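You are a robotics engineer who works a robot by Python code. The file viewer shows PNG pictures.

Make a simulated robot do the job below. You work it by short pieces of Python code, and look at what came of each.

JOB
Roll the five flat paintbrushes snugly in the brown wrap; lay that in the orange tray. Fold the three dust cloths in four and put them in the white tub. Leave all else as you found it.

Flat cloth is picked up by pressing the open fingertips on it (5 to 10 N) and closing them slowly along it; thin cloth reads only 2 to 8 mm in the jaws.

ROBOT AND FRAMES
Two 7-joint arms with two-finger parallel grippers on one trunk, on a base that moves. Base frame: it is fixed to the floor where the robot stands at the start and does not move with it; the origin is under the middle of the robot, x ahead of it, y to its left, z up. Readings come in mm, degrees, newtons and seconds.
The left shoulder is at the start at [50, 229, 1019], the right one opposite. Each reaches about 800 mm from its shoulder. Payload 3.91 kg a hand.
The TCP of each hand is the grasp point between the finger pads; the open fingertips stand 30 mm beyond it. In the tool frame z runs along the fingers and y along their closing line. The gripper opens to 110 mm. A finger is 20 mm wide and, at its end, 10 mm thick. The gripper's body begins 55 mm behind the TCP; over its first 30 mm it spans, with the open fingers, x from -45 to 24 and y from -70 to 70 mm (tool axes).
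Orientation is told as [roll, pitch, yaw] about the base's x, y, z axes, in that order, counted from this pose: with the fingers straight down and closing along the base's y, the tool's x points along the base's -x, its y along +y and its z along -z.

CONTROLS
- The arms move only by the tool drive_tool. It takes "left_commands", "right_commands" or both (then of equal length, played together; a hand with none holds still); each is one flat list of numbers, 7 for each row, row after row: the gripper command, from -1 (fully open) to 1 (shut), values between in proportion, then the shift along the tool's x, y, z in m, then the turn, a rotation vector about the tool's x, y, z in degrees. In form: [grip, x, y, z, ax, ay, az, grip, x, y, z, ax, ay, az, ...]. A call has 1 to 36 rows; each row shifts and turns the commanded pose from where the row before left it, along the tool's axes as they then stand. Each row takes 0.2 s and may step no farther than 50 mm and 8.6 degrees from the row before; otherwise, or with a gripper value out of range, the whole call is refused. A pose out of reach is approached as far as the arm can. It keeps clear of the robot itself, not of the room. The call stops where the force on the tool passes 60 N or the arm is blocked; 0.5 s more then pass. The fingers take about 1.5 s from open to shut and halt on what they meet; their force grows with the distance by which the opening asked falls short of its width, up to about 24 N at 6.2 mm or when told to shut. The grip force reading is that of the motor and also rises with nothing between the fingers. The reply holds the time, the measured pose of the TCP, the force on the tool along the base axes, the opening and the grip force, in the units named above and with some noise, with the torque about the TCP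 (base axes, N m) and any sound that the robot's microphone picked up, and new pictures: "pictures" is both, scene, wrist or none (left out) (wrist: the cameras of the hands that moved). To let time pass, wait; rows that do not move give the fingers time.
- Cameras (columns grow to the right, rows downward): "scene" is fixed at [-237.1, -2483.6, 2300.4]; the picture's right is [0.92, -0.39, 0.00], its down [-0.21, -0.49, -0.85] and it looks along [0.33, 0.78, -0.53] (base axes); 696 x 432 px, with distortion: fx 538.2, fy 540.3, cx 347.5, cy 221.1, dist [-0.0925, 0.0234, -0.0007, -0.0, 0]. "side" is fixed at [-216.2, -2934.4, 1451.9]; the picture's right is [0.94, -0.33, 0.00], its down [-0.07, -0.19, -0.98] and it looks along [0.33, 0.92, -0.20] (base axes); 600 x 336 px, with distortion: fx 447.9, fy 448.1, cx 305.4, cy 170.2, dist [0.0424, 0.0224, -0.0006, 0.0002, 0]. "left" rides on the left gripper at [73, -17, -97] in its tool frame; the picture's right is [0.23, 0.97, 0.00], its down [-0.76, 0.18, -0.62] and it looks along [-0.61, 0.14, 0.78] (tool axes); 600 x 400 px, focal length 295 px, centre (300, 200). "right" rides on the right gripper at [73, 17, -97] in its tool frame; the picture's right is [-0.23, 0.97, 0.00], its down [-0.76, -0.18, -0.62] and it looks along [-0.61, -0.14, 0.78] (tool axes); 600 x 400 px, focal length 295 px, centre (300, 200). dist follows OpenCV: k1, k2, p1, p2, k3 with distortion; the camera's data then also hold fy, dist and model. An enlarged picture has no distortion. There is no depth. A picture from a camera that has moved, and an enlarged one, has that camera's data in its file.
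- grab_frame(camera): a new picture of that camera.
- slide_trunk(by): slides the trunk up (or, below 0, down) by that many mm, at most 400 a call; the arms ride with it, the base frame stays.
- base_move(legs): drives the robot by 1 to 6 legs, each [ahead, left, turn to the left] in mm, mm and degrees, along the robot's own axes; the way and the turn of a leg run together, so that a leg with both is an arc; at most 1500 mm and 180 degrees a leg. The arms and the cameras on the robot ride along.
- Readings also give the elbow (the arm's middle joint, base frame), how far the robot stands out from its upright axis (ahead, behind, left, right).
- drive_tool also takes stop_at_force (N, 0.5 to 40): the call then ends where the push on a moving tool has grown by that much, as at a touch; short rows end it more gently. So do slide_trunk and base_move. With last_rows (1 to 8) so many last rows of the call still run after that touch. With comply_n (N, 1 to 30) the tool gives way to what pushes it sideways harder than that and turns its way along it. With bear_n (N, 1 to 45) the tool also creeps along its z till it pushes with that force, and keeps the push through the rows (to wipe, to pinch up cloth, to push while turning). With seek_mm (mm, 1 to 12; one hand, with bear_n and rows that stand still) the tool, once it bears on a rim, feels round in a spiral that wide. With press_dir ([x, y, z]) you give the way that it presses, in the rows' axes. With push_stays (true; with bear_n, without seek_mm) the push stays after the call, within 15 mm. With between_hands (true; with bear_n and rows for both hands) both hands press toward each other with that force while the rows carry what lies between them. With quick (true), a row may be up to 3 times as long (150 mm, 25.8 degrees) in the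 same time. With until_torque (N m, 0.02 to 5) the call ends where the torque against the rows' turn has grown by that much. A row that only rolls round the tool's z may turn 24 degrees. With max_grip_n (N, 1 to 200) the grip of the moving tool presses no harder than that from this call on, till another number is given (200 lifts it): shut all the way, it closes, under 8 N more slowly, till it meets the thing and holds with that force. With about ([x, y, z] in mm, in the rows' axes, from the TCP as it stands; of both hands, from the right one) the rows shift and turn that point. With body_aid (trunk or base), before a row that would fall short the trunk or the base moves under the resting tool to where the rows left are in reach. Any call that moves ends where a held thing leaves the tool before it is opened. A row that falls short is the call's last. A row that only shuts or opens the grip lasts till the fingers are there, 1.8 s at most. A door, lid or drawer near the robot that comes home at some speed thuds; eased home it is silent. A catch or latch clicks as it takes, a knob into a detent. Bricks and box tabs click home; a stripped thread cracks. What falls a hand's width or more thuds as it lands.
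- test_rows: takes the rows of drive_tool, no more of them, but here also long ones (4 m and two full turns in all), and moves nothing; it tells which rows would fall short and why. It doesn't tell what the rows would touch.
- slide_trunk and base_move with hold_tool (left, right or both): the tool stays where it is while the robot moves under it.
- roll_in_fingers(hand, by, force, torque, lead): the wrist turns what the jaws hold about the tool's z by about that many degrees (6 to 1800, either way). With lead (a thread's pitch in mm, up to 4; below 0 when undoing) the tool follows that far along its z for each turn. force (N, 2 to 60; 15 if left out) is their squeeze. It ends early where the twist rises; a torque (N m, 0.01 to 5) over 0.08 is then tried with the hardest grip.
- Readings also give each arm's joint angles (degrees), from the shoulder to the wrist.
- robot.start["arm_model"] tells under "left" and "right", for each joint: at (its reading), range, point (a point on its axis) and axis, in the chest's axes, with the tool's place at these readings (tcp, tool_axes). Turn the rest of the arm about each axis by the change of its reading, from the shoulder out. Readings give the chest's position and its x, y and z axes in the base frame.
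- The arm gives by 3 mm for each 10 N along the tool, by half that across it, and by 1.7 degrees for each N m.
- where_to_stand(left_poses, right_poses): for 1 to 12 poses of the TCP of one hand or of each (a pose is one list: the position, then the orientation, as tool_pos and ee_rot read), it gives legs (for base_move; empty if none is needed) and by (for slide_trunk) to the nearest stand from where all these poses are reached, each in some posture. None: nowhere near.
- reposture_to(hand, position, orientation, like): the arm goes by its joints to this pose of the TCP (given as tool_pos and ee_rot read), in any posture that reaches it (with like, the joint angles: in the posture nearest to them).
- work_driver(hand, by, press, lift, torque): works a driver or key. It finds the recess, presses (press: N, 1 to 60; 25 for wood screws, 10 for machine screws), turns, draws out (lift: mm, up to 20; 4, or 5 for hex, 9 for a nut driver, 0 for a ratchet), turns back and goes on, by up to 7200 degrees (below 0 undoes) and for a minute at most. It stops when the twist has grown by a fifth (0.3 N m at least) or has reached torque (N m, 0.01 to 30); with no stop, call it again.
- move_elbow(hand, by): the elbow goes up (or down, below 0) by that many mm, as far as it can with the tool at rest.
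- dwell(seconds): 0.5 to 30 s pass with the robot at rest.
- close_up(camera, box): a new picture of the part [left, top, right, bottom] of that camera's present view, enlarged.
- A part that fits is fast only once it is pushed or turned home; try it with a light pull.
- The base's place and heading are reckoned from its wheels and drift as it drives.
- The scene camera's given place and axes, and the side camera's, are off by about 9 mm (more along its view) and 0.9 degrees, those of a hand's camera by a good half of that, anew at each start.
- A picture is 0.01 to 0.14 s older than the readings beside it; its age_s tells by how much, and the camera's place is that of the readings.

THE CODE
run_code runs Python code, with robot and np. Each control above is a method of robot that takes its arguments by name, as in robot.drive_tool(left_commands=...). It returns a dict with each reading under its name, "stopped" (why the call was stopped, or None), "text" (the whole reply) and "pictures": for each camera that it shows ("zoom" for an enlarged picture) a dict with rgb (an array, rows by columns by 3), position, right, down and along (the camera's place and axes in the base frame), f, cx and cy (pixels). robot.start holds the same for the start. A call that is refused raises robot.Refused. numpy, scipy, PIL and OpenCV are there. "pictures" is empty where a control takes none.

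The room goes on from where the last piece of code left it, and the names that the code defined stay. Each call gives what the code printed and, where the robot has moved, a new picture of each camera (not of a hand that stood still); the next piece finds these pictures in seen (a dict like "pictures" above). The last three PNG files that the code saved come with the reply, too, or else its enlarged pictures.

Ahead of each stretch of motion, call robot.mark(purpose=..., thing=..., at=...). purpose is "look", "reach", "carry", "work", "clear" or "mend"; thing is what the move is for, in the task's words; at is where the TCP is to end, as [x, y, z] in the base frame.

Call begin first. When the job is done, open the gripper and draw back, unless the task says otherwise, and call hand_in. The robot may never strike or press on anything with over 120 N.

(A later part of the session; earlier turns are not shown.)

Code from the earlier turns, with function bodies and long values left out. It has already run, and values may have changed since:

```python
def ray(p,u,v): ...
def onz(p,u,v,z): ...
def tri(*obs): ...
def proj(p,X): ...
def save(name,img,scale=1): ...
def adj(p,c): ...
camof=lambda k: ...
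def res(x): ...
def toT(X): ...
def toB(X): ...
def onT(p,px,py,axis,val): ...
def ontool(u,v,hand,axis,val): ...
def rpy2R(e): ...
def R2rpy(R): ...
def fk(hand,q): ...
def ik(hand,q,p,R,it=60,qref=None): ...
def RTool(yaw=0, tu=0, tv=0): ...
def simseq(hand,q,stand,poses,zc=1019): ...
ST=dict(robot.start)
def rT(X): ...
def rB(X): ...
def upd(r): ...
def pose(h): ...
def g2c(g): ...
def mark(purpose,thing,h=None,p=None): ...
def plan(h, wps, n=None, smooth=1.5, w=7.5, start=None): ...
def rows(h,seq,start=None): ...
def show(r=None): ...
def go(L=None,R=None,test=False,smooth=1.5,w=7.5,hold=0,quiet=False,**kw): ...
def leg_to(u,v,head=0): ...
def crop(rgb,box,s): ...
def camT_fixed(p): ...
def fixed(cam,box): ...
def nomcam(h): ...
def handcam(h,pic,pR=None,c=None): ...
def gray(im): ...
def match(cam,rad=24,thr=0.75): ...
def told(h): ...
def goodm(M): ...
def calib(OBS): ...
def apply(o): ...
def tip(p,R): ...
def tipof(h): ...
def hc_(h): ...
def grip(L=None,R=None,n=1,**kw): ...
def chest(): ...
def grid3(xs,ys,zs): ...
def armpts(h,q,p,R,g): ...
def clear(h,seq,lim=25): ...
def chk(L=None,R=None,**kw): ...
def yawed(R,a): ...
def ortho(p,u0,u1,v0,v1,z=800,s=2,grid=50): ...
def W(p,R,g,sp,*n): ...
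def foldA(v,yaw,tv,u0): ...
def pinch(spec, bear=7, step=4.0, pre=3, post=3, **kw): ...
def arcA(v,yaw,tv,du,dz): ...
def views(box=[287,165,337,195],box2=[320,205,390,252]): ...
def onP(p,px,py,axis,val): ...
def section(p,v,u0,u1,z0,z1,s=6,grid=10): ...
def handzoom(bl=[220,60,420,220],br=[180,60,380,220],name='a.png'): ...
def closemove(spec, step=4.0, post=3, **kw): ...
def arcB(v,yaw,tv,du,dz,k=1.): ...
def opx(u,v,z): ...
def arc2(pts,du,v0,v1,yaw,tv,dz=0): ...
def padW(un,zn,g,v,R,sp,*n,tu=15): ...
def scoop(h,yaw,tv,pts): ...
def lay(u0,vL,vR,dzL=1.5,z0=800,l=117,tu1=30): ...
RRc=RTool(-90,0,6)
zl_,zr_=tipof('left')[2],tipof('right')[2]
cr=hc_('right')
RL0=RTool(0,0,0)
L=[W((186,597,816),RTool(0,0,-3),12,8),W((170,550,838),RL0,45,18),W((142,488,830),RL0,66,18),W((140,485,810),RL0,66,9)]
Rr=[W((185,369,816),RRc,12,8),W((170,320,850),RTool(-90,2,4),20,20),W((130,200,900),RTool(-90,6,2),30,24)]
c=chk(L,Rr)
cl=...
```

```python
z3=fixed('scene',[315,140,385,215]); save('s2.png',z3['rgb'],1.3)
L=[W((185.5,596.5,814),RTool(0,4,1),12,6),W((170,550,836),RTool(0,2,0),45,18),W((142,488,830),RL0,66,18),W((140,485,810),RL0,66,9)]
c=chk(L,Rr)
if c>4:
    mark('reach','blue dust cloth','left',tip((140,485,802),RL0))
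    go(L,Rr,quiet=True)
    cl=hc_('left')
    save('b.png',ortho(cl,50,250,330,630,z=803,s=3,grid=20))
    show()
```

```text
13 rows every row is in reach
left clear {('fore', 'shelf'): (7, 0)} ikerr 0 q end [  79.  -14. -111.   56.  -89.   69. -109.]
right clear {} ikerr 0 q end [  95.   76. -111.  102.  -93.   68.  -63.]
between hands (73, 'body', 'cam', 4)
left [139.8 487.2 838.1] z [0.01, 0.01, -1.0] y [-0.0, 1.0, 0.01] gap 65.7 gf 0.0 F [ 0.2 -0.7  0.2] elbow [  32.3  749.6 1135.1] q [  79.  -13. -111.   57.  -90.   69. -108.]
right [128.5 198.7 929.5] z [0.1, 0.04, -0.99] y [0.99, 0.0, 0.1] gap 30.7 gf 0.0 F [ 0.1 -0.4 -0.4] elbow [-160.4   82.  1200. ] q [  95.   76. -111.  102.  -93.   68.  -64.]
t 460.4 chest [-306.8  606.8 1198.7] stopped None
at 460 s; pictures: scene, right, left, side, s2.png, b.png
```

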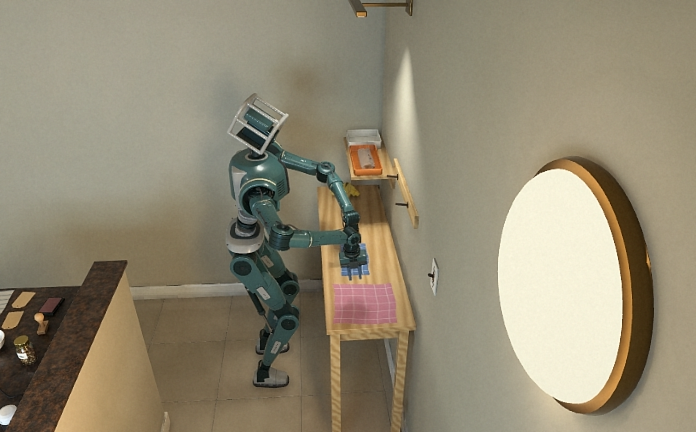

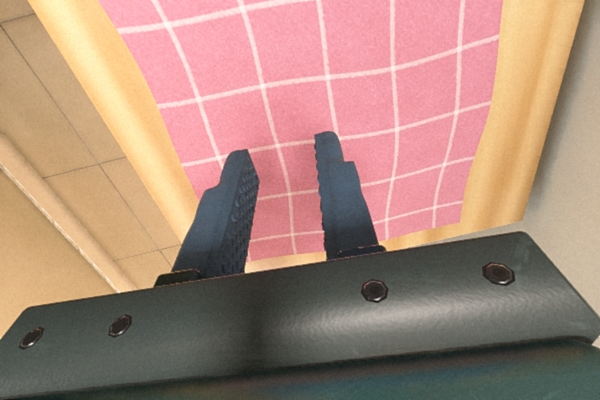

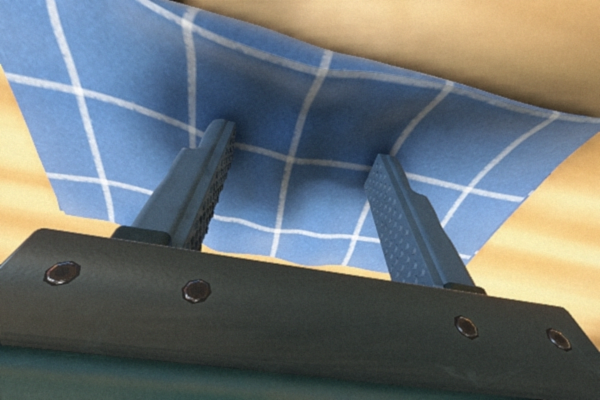

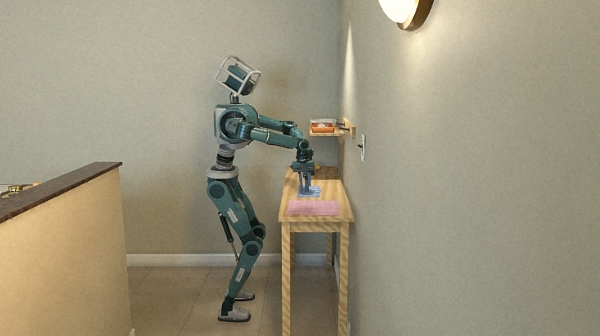

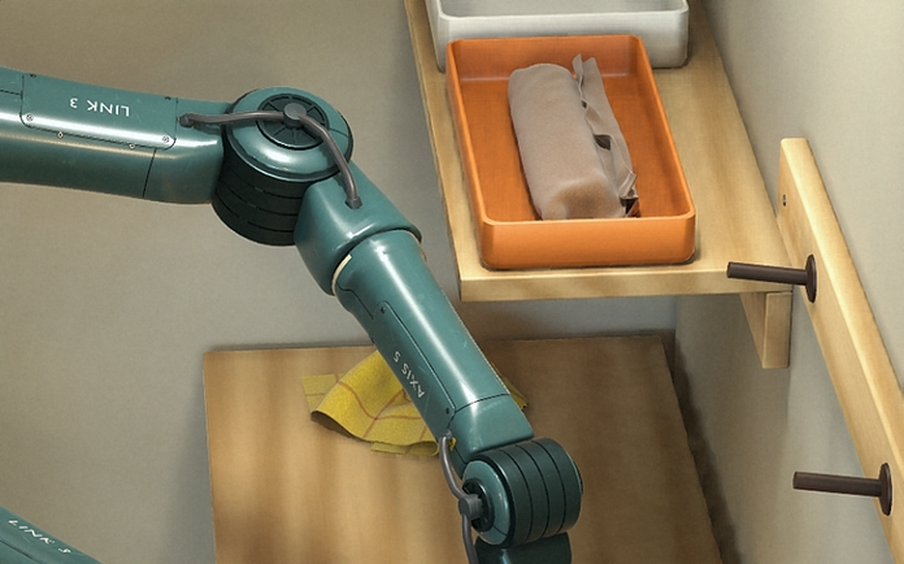

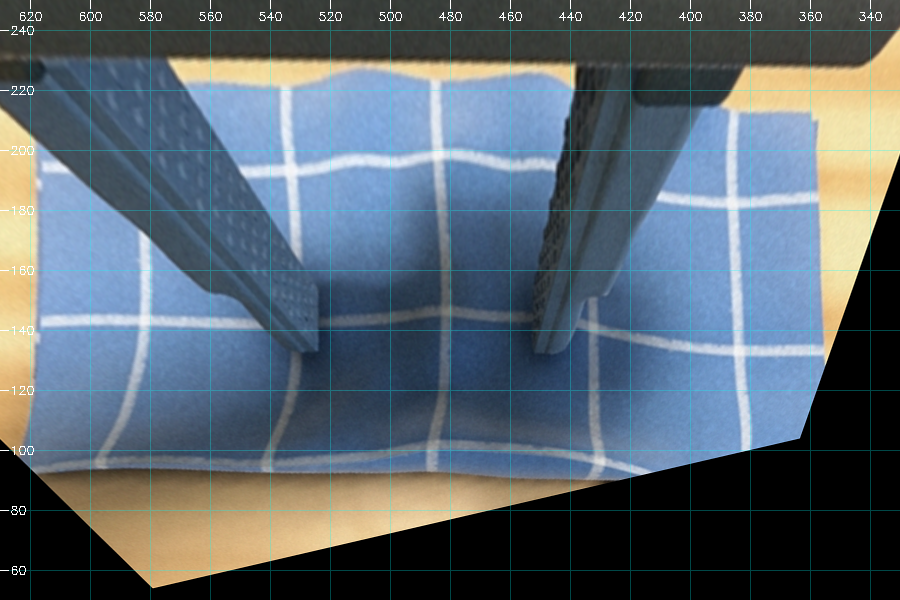

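```python
go([W((140,486.5,802),RL0,66,4)],None,stop_at_force=6,quiet=True); print(tipof('left'),ST['left_contact_force'])
mark('work','blue dust cloth','left',tip((140,486.5,802),RL0))
pinch({'left':None},bear=10,step=3.4,max_grip_n=20,pre=3,post=2)
cl=hc_('left')
save('b.png',ortho(cl,50,250,330,630,z=803,s=3,grid=20))
z=fixed('side',[290,172,335,208]); save('s.png',section(z,485,60,260,765,890,s=5.5))
z3=fixed('scene',[325,235,395,285]); save('s2.png',z3['rgb'],1.3)
```

```text
[140.3 486.2 802.2] [0.0, -0.7, 0.2]
left [140.6 484.4 831.3] z [-0.01, -0.01, -1.0] y [0.01, 1.0, -0.01] gap 3.1 gf 23.6 F [-0.8 -1.2 10.2] elbow [  30.4  745.8 1128.1] q [  78.  -14. -111.   55.  -89.   68. -110.]
right [127.9 198.8 929.7] z [0.1, 0.04, -0.99] y [0.99, 0.0, 0.1] gap 30.7 gf 0.1 F [0.3 0.  0. ] elbow [-160.4   82.  1200. ] q [  95.   76. -111.  102.  -93.   68.  -64.]
t 470.1 chest [-307.6  606.8 1198.7] stopped None
  > left joints allow a turn about the tool's z of: [60.0, -280.0]
  > stops so far: 1
left tip [140.3 484.2 801.3]
at 470 s; pictures: scene, left, side, b.png, s.png, s2.png
```

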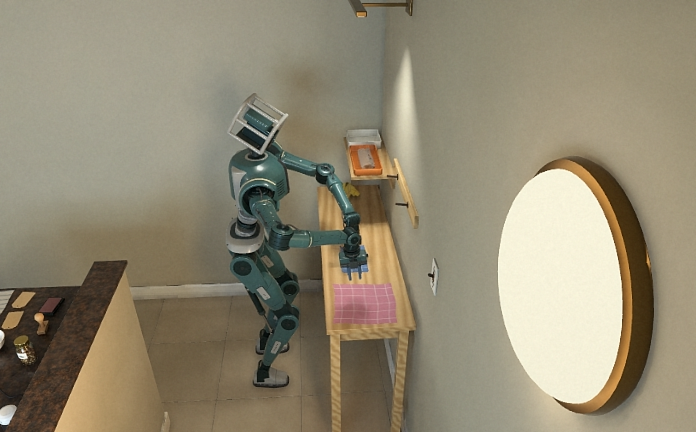

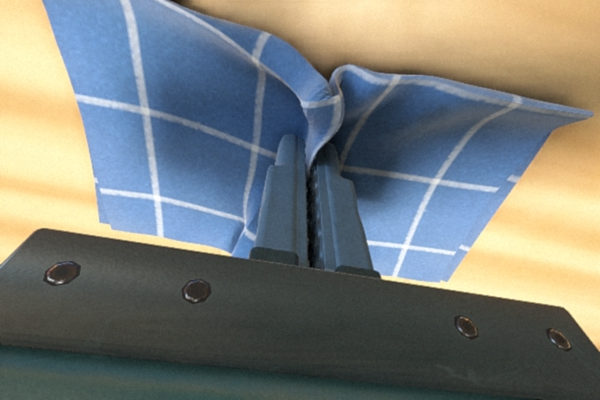

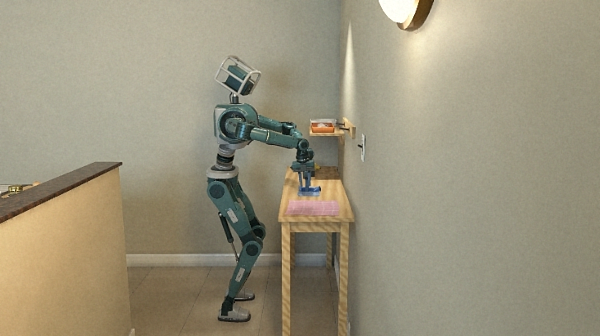

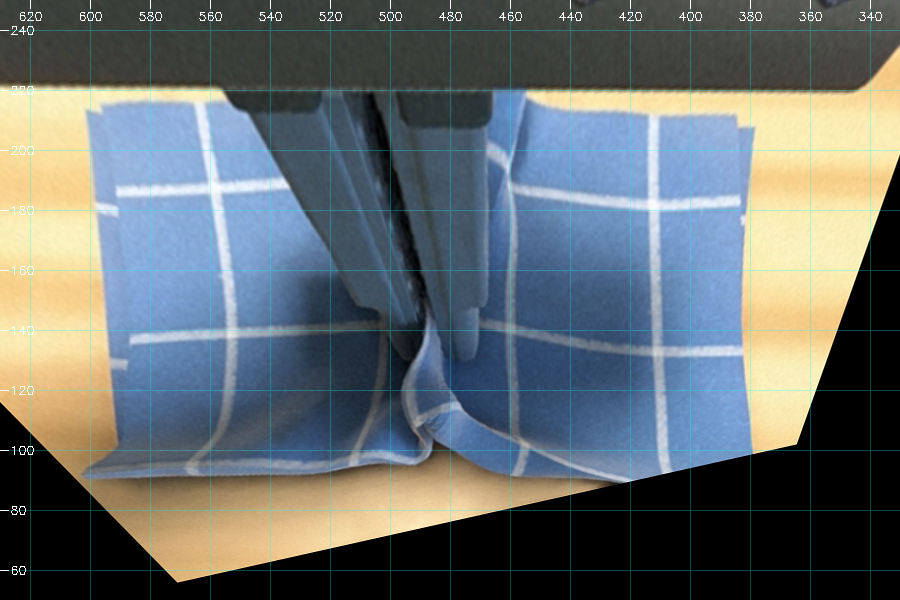

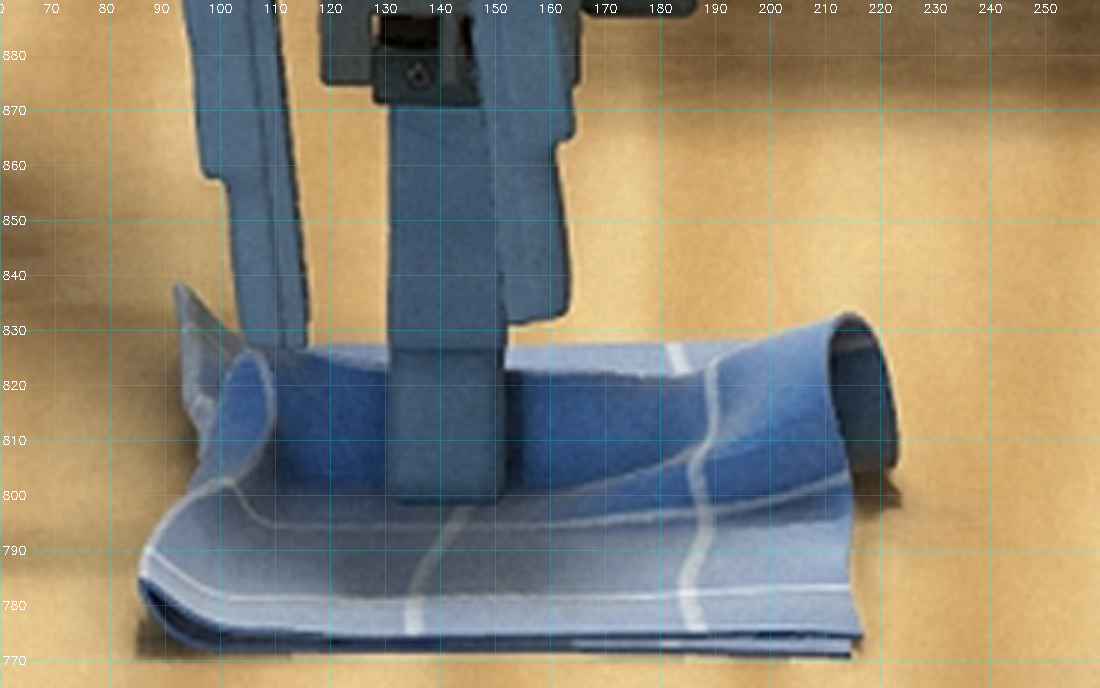

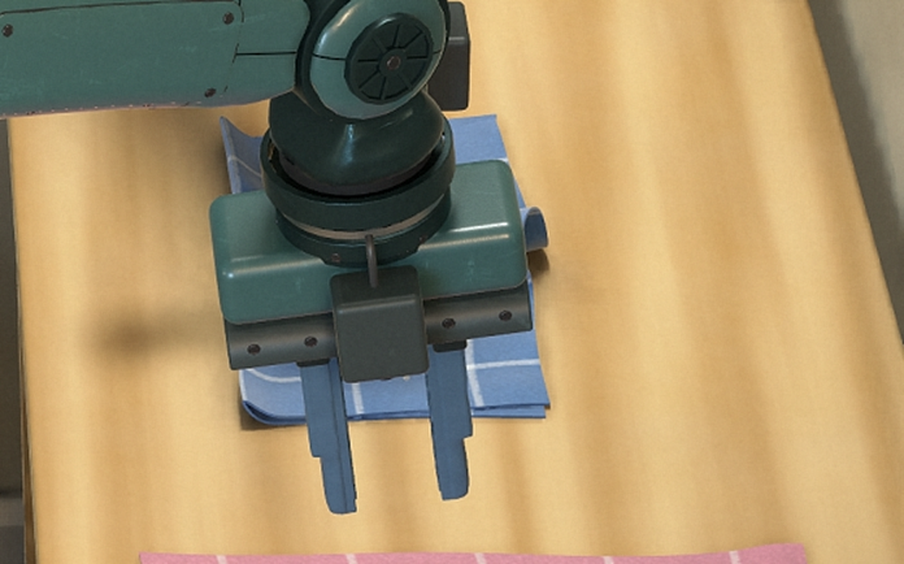

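```python
L=[W((140,486,860),RL0,0,14),W((125,490,935),RTool(0,0,0),0,18),W((105,505,960),RTool(8,2,0),0,16)]
c=chk(L,None)
if c>6:
    mark('work','blue dust cloth','left',L[-1][0])
    go(L,None,smooth=2)
    z=fixed('side',[280,150,335,200]); save('s.png',section(z,505,10,220,800,990,s=4.5))
    cr=hc_('right'); save('r.png',cr['rgb'],1.5)
    z3=fixed('scene',[315,215,385,275]); save('s2.png',z3['rgb'],1.3)
```

```text
13 rows every row is in reach
left clear {} ikerr 0 q end [  97.   -4. -102.   83.  -83.   79.  -88.]
left [103.1 505.9 985.6] z [0.03, 0.0, -1.0] y [-0.14, 0.99, -0.0] gap 3.1 gf 23.9 F [ 0.3 -0.4 -0.3] elbow [  47.9  800.2 1229. ] q [  96.   -4. -102.   83.  -84.   79.  -87.]
right [128.5 198.7 929.3] z [0.1, 0.04, -0.99] y [0.99, 0.0, 0.1] gap 30.7 gf 0.1 F [ 0.  -0.1 -0.1] elbow [-160.4   82.  1200. ] q [  95.   76. -111.  102.  -93.   68.  -64.]
t 473.1 chest [-306.9  606.6 1198.8] stopped None
  > left joints allow a turn about the tool's z of: [80.0, -260.0]
  > stops so far: 1
at 474 s; pictures: scene, left, side, s.png, r.png, s2.png
```

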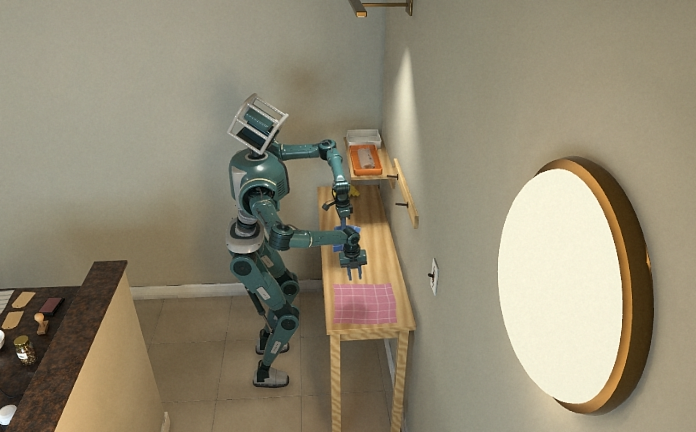

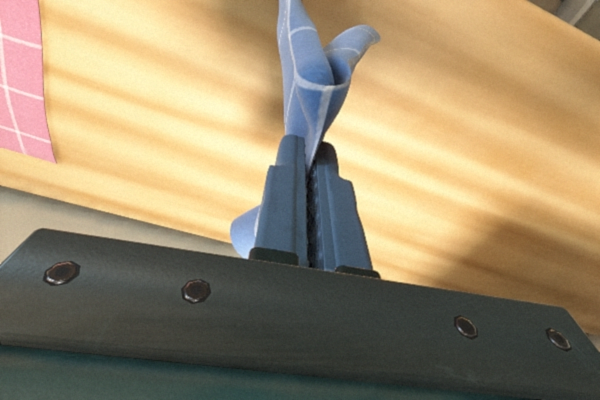

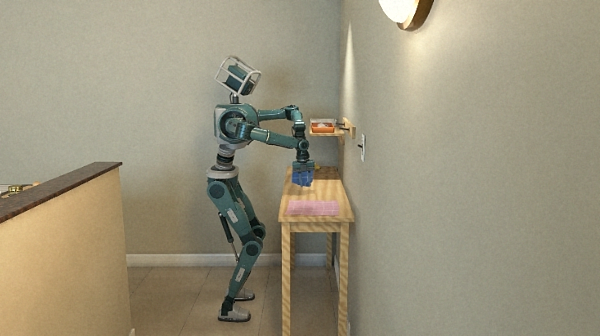

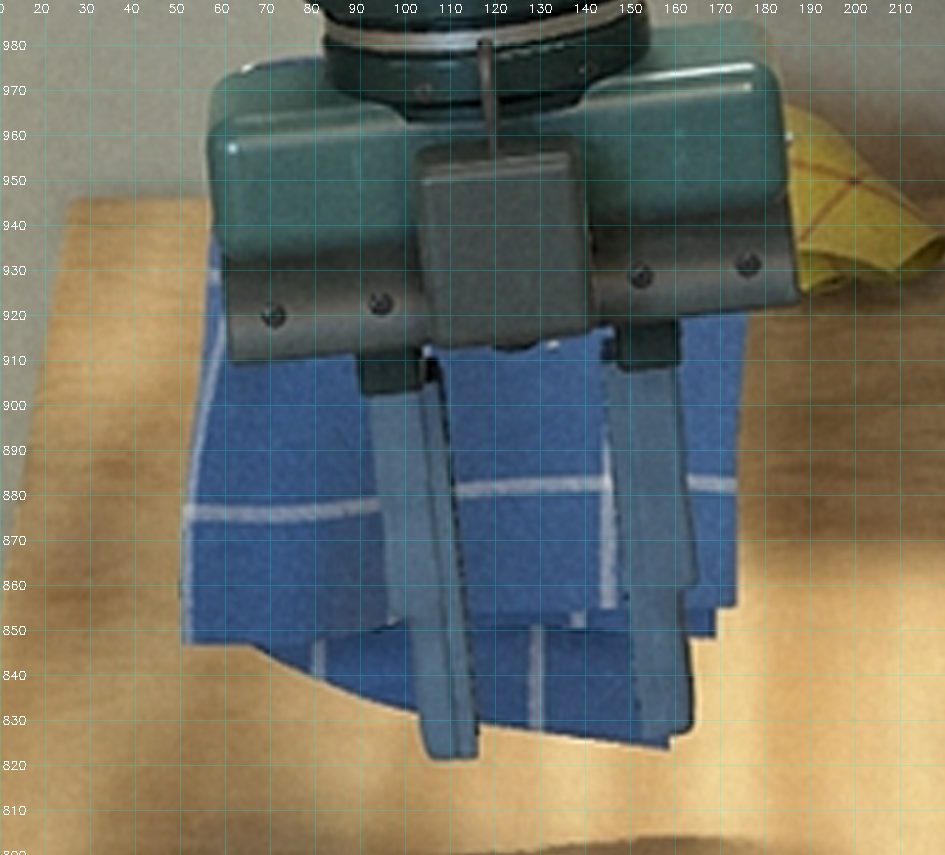

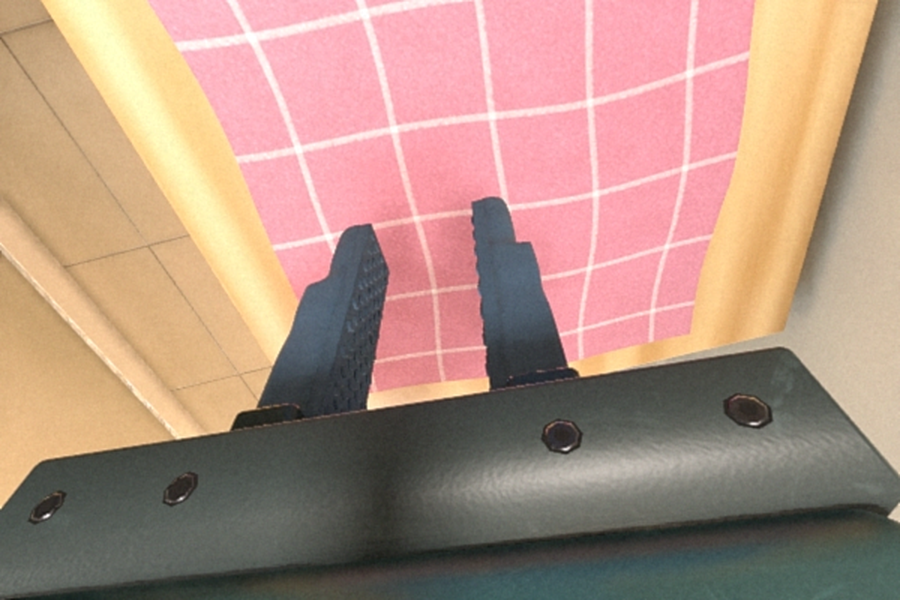

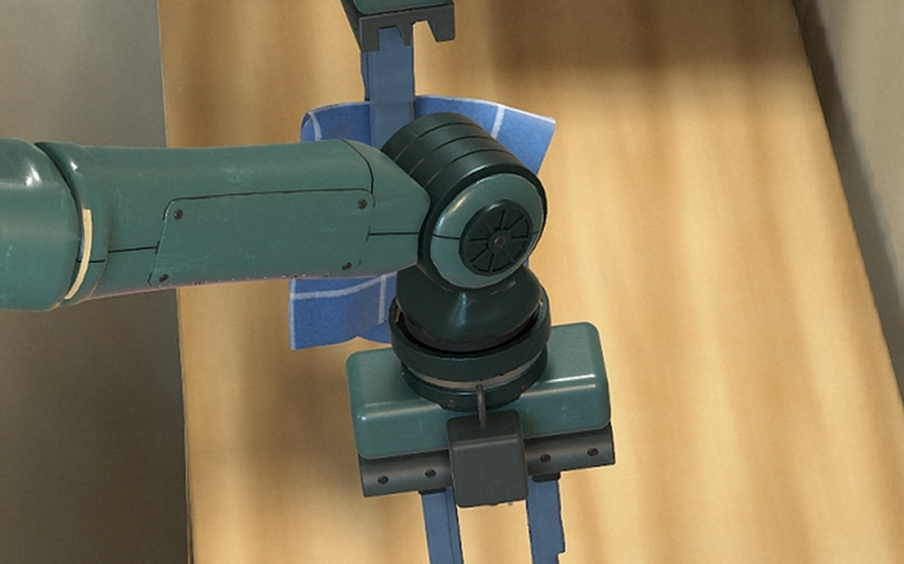

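```python
L=[W((85,560,1030),RTool(20,6,0),0,22),W((70,640,1110),RTool(35,10,0),0,22)]
Rr=[W((-30,230,900),RTool(-90,0,2),30,22)]
c=chk(L,Rr)
if c>6:
    mark('carry','blue dust cloth','left',tip((320,1150,1125),RTool(90,28,0)))
    go(L,Rr,smooth=2)
    z=fixed('side',[275,118,320,158]); save('s.png',section(z,640,-20,180,960,1150,s=4.5))
    z3=fixed('scene',[310,170,365,225]); save('s2.png',z3['rgb'],1.5)
```

```text
11 rows every row is in reach
left clear {} ikerr 0 q end [116.  23. -92. 113. -75.  88. -57.]
right clear {} ikerr 0 q end [  95.   99. -112.  132. -101.   76.  -55.]
between hands (152, 'body', 'cam', 0)
left [  63.6  639.5 1139. ] z [0.18, 0.0, -0.98] y [-0.56, 0.82, -0.1] gap 3.1 gf 24.0 F [ 0.2 -0.3 -0.3] elbow [   4.3  941.8 1326. ] q [116.  23. -92. 113. -75.  88. -56.]
right [-30.2 228.1 930.5] z [-0.0, 0.04, -1.0] y [1.0, 0.0, 0.0] gap 30.7 gf 0.0 F [ 0.5 -0.3  0.3] elbow [-281.    68.9 1191.1] q [  91.   99. -109.  132. -100.   76.  -55.]
t 476.8 chest [-307.   606.7 1198.4] stopped None
  > left joints allow a turn about the tool's z of: [110.0, -270.0]
  > right joints allow a turn about the tool's z of: [220.0, -110.0]
  > stops so far: 1
at 477 s; pictures: scene, right, left, side, s.png, s2.png
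```

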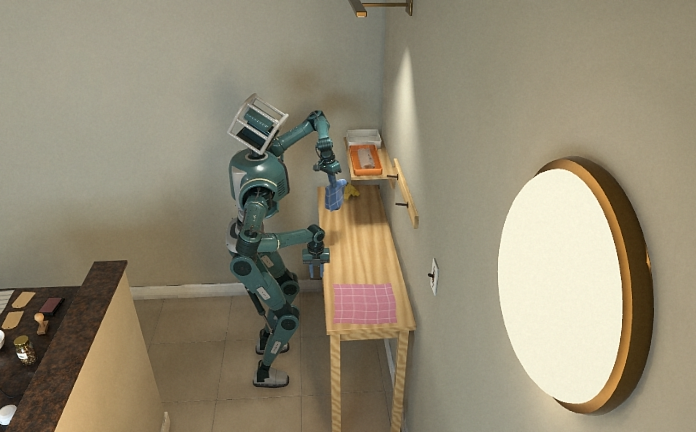

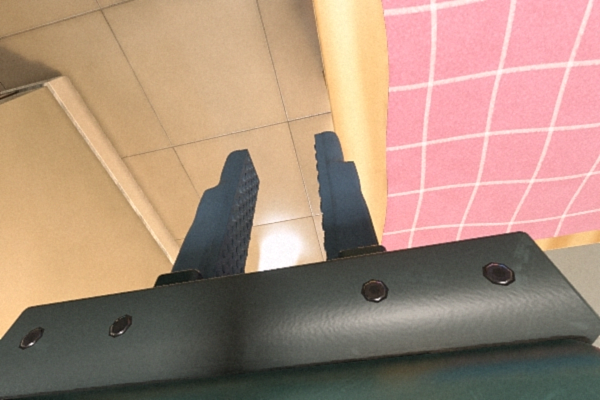

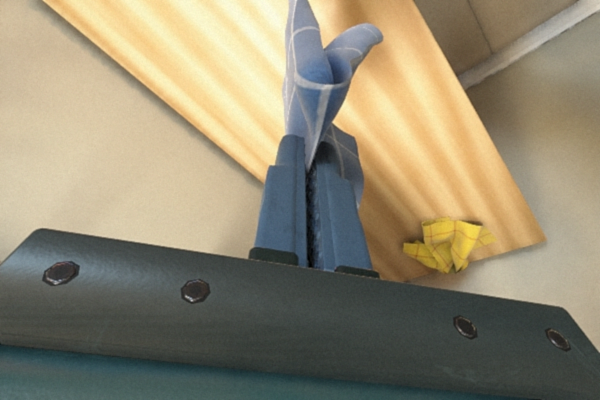

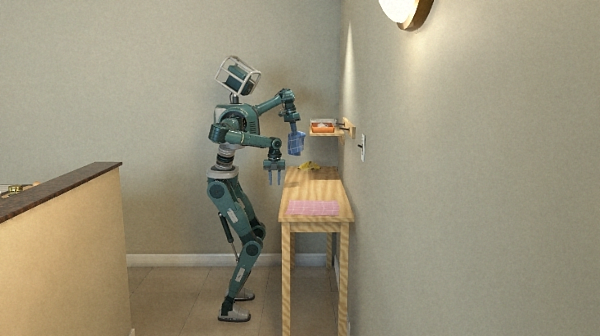

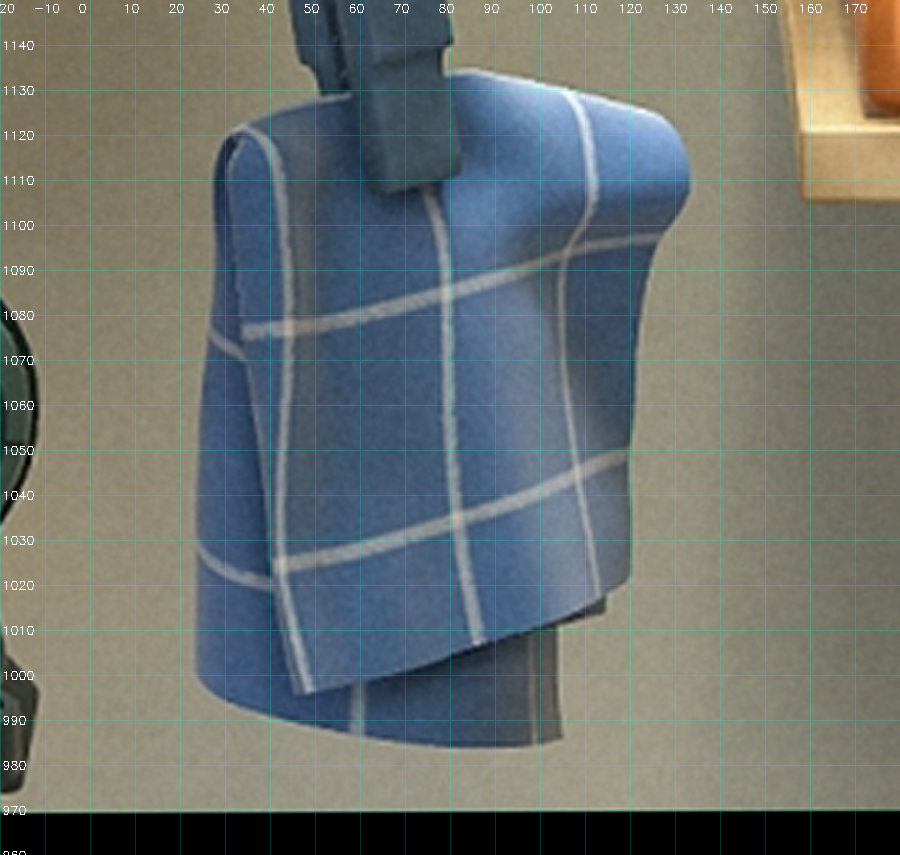

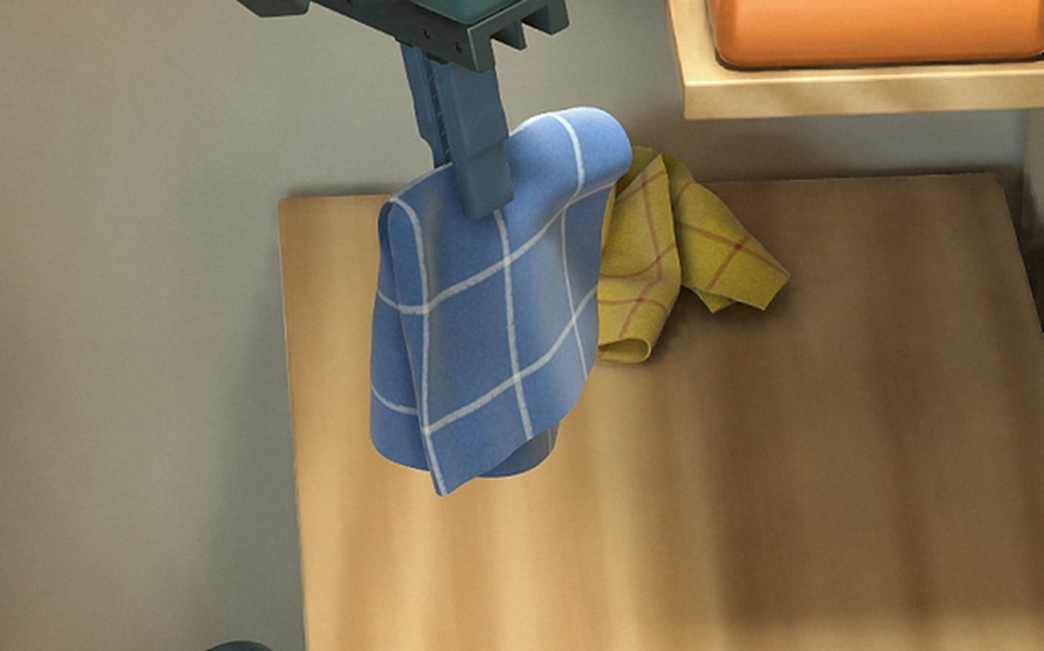

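```python
RLt=RTool(90,18,0)
L=[W((55,780,1220),RTool(65,12,0),0,30),W((70,1000,1295),RTool(88,15,0),0,32),W((140,1120,1303),RLt,0,26),W((205,1134,1296),RLt,0,14)]
c=chk(L,None)
if c>6:
    go(L,None,smooth=2.5)
    z=fixed('side',[295,92,345,135]); save('s.png',section(z,1134,130,370,1100,1330,s=4))
    z3=fixed('scene',[335,100,395,155]); save('s2.png',z3['rgb'],1.5)
    cl=hc_('left'); save('b.png',ortho(cl,140,380,1030,1260,z=1156,s=3.5,grid=20))
```

```text
25 rows every row is in reach
left clear {} ikerr 0 q end [ 130.   51.  -96.   42.  -89.  108. -100.]
left [ 195.8 1134.4 1324. ] z [0.31, 0.0, -0.95] y [-0.95, -0.0, -0.31] gap 3.1 gf 24.6 F [ 0.3 -0.3 -0.1] elbow [-104.9 1065.4 1342.2] q [ 134.   51. -107.   42.  -82.  105. -100.]
right [-30.  228.2 930.2] z [-0.0, 0.04, -1.0] y [1.0, 0.0, 0.0] gap 30.7 gf 0.1 F [ 0.4 -0.2 -0.2] elbow [-281.    68.9 1191.1] q [  91.   99. -109.  132. -100.   76.  -55.]
t 483.3 chest [-307.   606.5 1198.5] stopped None
  > left joints allow a turn about the tool's z of: [70.0, -270.0]
  > stops so far: 1
at 484 s; pictures: scene, left, side, s.png, s2.png, b.png
```

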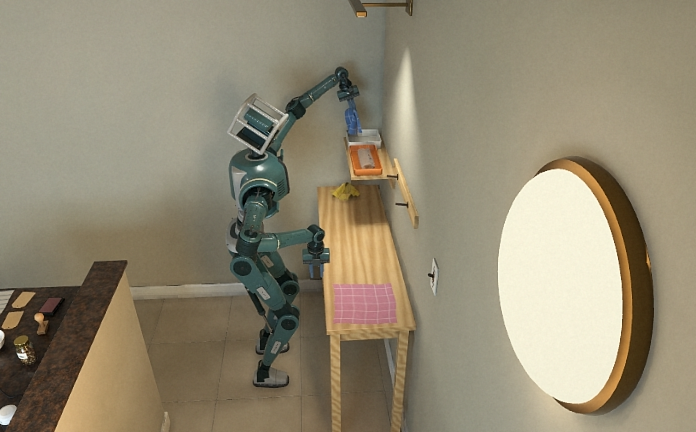

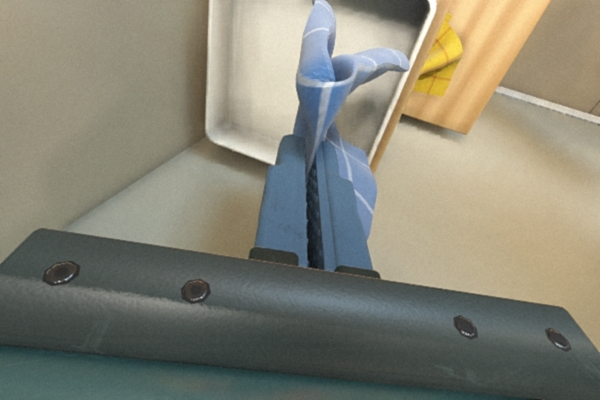

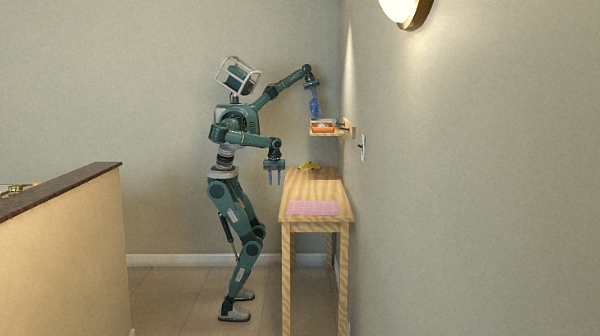

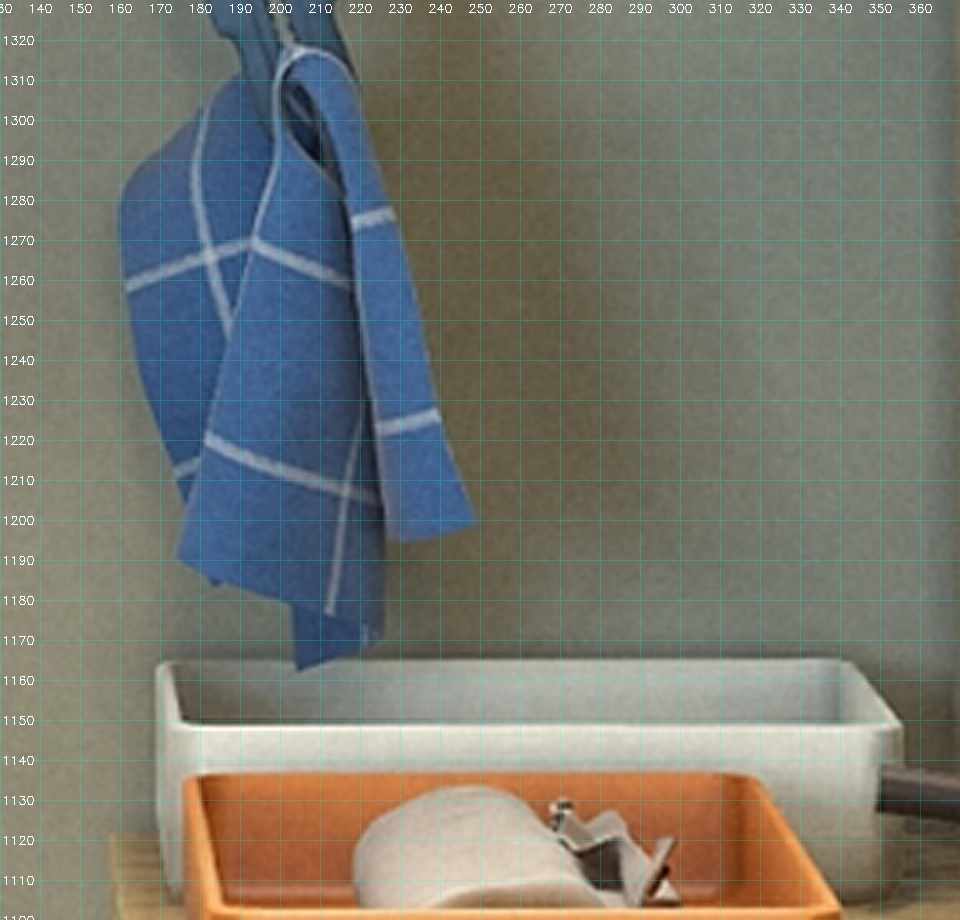

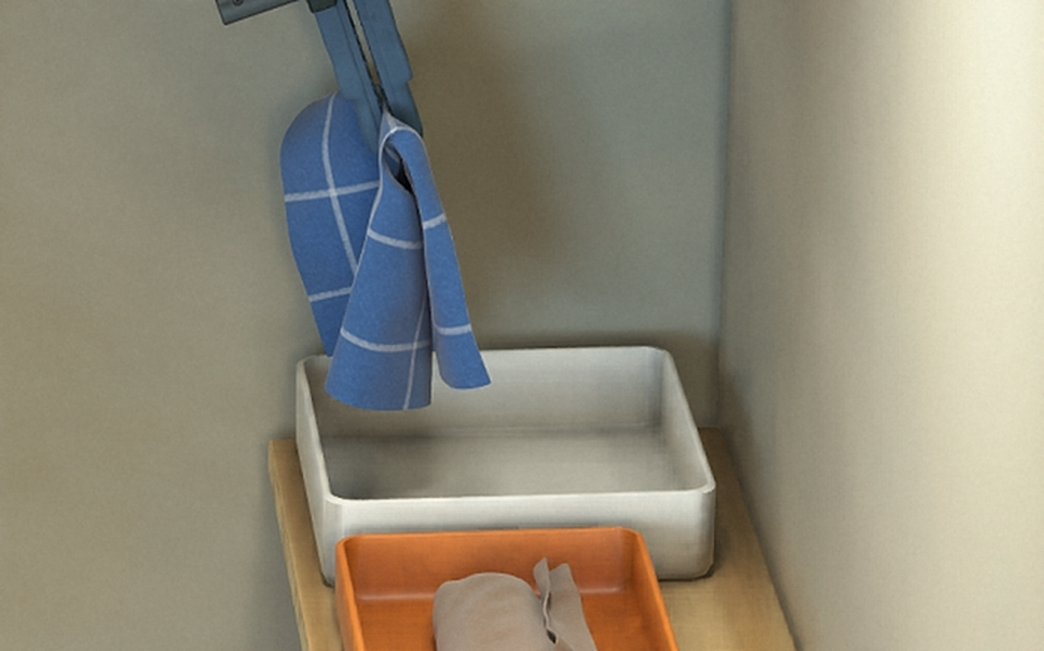

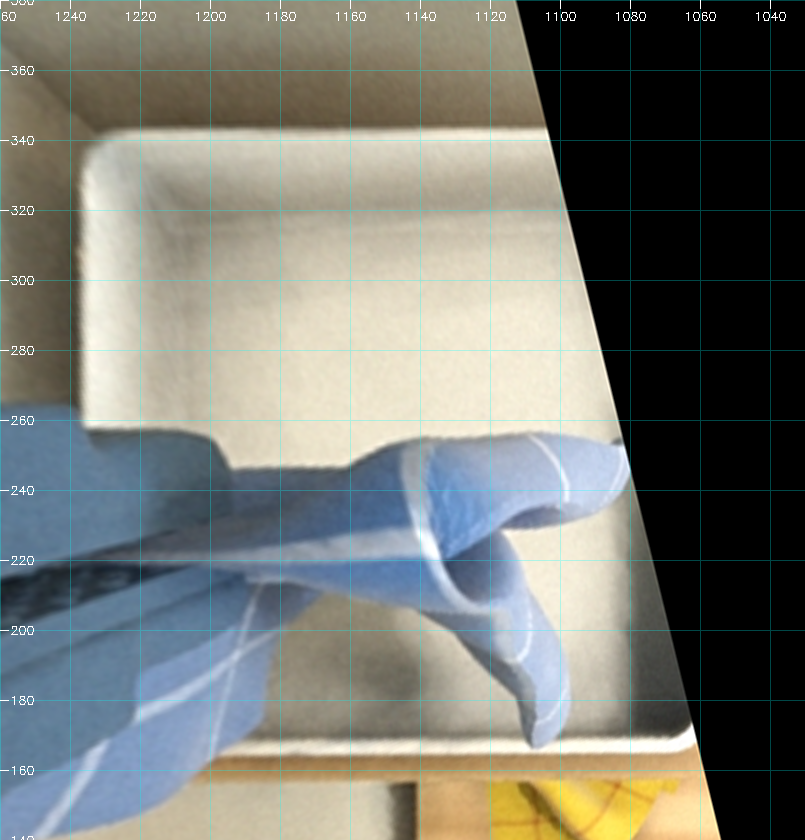

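```python
show()
fixed('scene',[325,80,405,160])
fixed('side',[285,72,355,142])
```

```text
left [ 195.8 1134.4 1324. ] z [0.31, 0.0, -0.95] y [-0.95, -0.0, -0.31] gap 3.1 gf 24.6 F [ 0.3 -0.3 -0.1] elbow [-104.9 1065.4 1342.2] q [ 134.   51. -107.   42.  -82.  105. -100.]
right [-30.  228.2 930.2] z [-0.0, 0.04, -1.0] y [1.0, 0.0, 0.0] gap 30.7 gf 0.1 F [ 0.4 -0.2 -0.2] elbow [-281.    68.9 1191.1] q [  91.   99. -109.  132. -100.   76.  -55.]
t 483.3 chest [-307.   606.5 1198.5] stopped None
at 484 s; pictures: 739_zoom.png, 740_zoom.png
```

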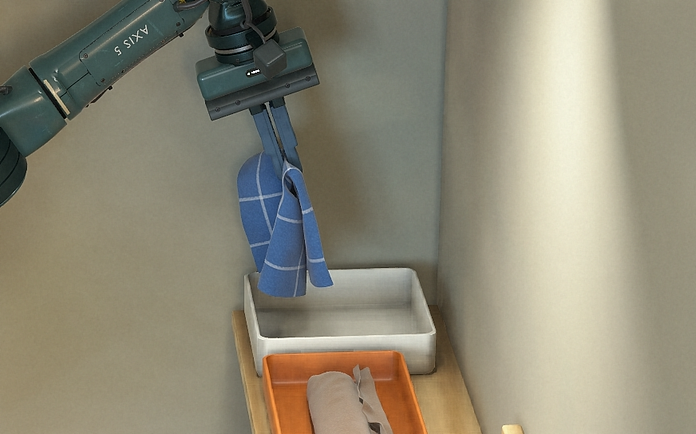

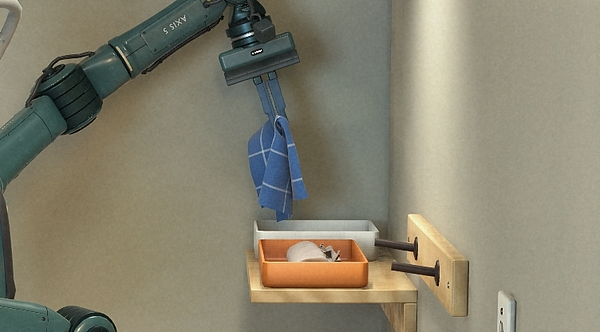

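```python
ps=fixed('scene',[335,95,395,155]);pd=fixed('side',[295,88,345,138])
a=section(pd,1100,100,380,1090,1350,s=3,grid=20);b=section(ps,1100,100,380,1090,1350,s=3,grid=20)
save('a.png',np.hstack([a,b]))
pl=hc_('left');save('b.png',pl['rgb'],2)
for pts in ([(130,1255,5),(150,1235,5),(200,1205,8),(250,1175,12),(290,1150,16),(318,1128,20)],
            [(130,1255,5),(150,1235,5),(200,1205,5),(250,1175,5),(290,1150,8),(318,1128,10)],
            [(260,1290,25),(290,1260,30),(270,1215,30),(235,1165,25),(205,1125,20)]):
    print(chk([W((u,1134,z),RTool(90,t,0),0,25) for u,z,t in pts]))
```

```text
14 rows every row is in reach
left clear {('fing', 'shelf'): (14, 13), ('fing', 'tubB'): (19, 13)} ikerr 0 q end [ 108.   44. -102.   29.  -79.   83. -106.]
14
14 rows left hand would fall short: row 11, 12, 13, 14 (row 11: the arm is stretched; short by 8.0 mm and 0.0 degrees; no clear posture reaches the last pose from here; it does with the base 100.0 mm ahead and 0.0 to the left; it does with the tool turned by [-10.0, -28.0, 0.0] degrees about the base axes; with body_aid the robot looks for a place from which the rows are in reach)
left clear {('body', 'wall'): (19, 13), ('fing', 'shelf'): (16, 13), ('fing', 'tubB'): (18, 13)} ikerr 18 q end [ 107.   34. -105.   13.  -78.   91. -112.]
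16
12 rows every row is in reach
left clear {('fing', 'shelf'): (11, 11), ('fing', 'tubF'): (5, 11)} ikerr 0 q end [ 122.   72. -108.   75.  -84.   84.  -89.]
5
at 484 s; pictures: scene, side, a.png, b.png
```

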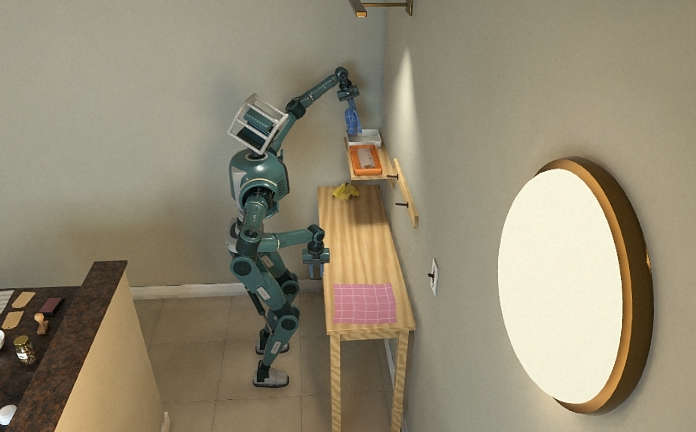

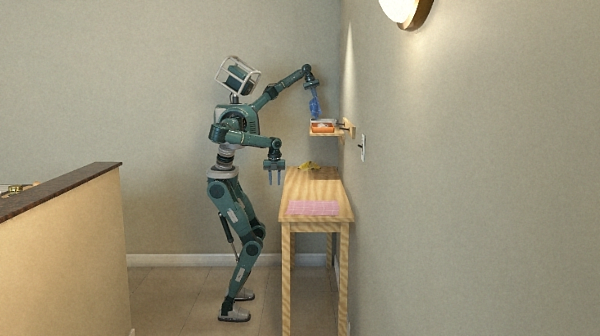

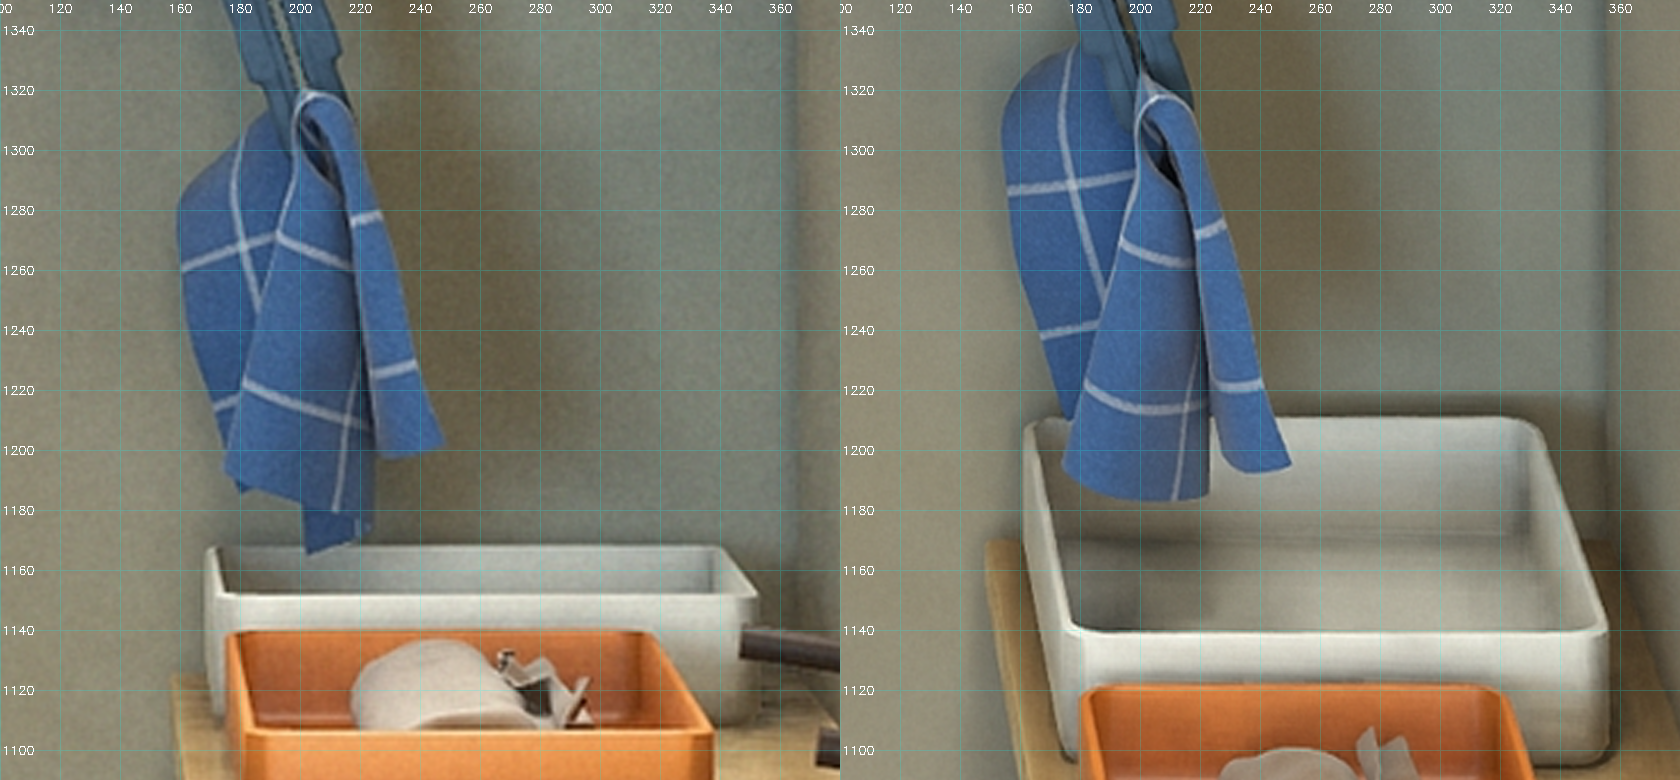

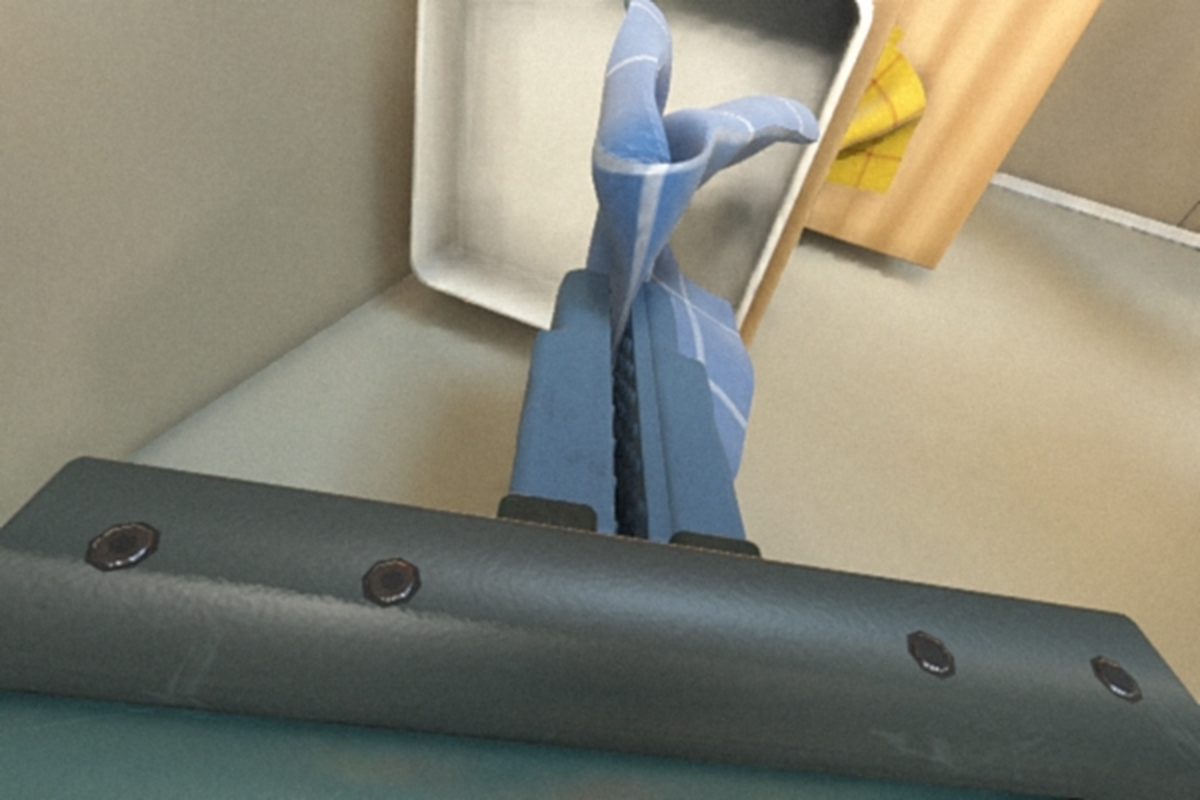

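```python
L=[W((150,1134,1285),RTool(90,8,0),0,22),W((122,1134,1255),RTool(90,3,0),0,18),W((122,1134,1236),RTool(90,3,0),0,12)]
c=chk(L)
if c>8:
    mark('carry','blue dust cloth','left',(300,1134,1152))
    go(L,hold=1)
    ps=fixed('scene',[320,95,385,160]);pd=fixed('side',[285,90,340,145])
    a=section(pd,1100,40,360,1070,1330,s=2.6,grid=20);b=section(ps,1100,40,360,1070,1330,s=2.6,grid=20)
    save('a.png',np.hstack([a,b]))
```

```text
8 rows every row is in reach
left clear {} ikerr 0 q end [ 140.   63. -115.   63.  -80.  114.  -93.]
left [ 120.  1134.1 1266.1] z [0.05, -0.0, -1.0] y [-1.0, 0.0, -0.05] gap 3.1 gf 24.3 F [ 0.3 -0.3 -0.1] elbow [-154.2 1104.6 1315.1] q [ 141.   63. -117.   63.  -79.  114.  -93.]
right [-30.  228.3 930.3] z [-0.0, 0.04, -1.0] y [1.0, 0.0, 0.0] gap 30.7 gf 0.1 F [ 0.   0.  -0.2] elbow [-280.7   69.2 1192.1] q [  91.   99. -109.  132. -100.   76.  -55.]
t 485.5 chest [-307.   606.7 1198.8] stopped None
  > left joints allow a turn about the tool's z of: [80.0, -260.0]
  > stops so far: 1
at 486 s; pictures: scene, left, side, a.png
```

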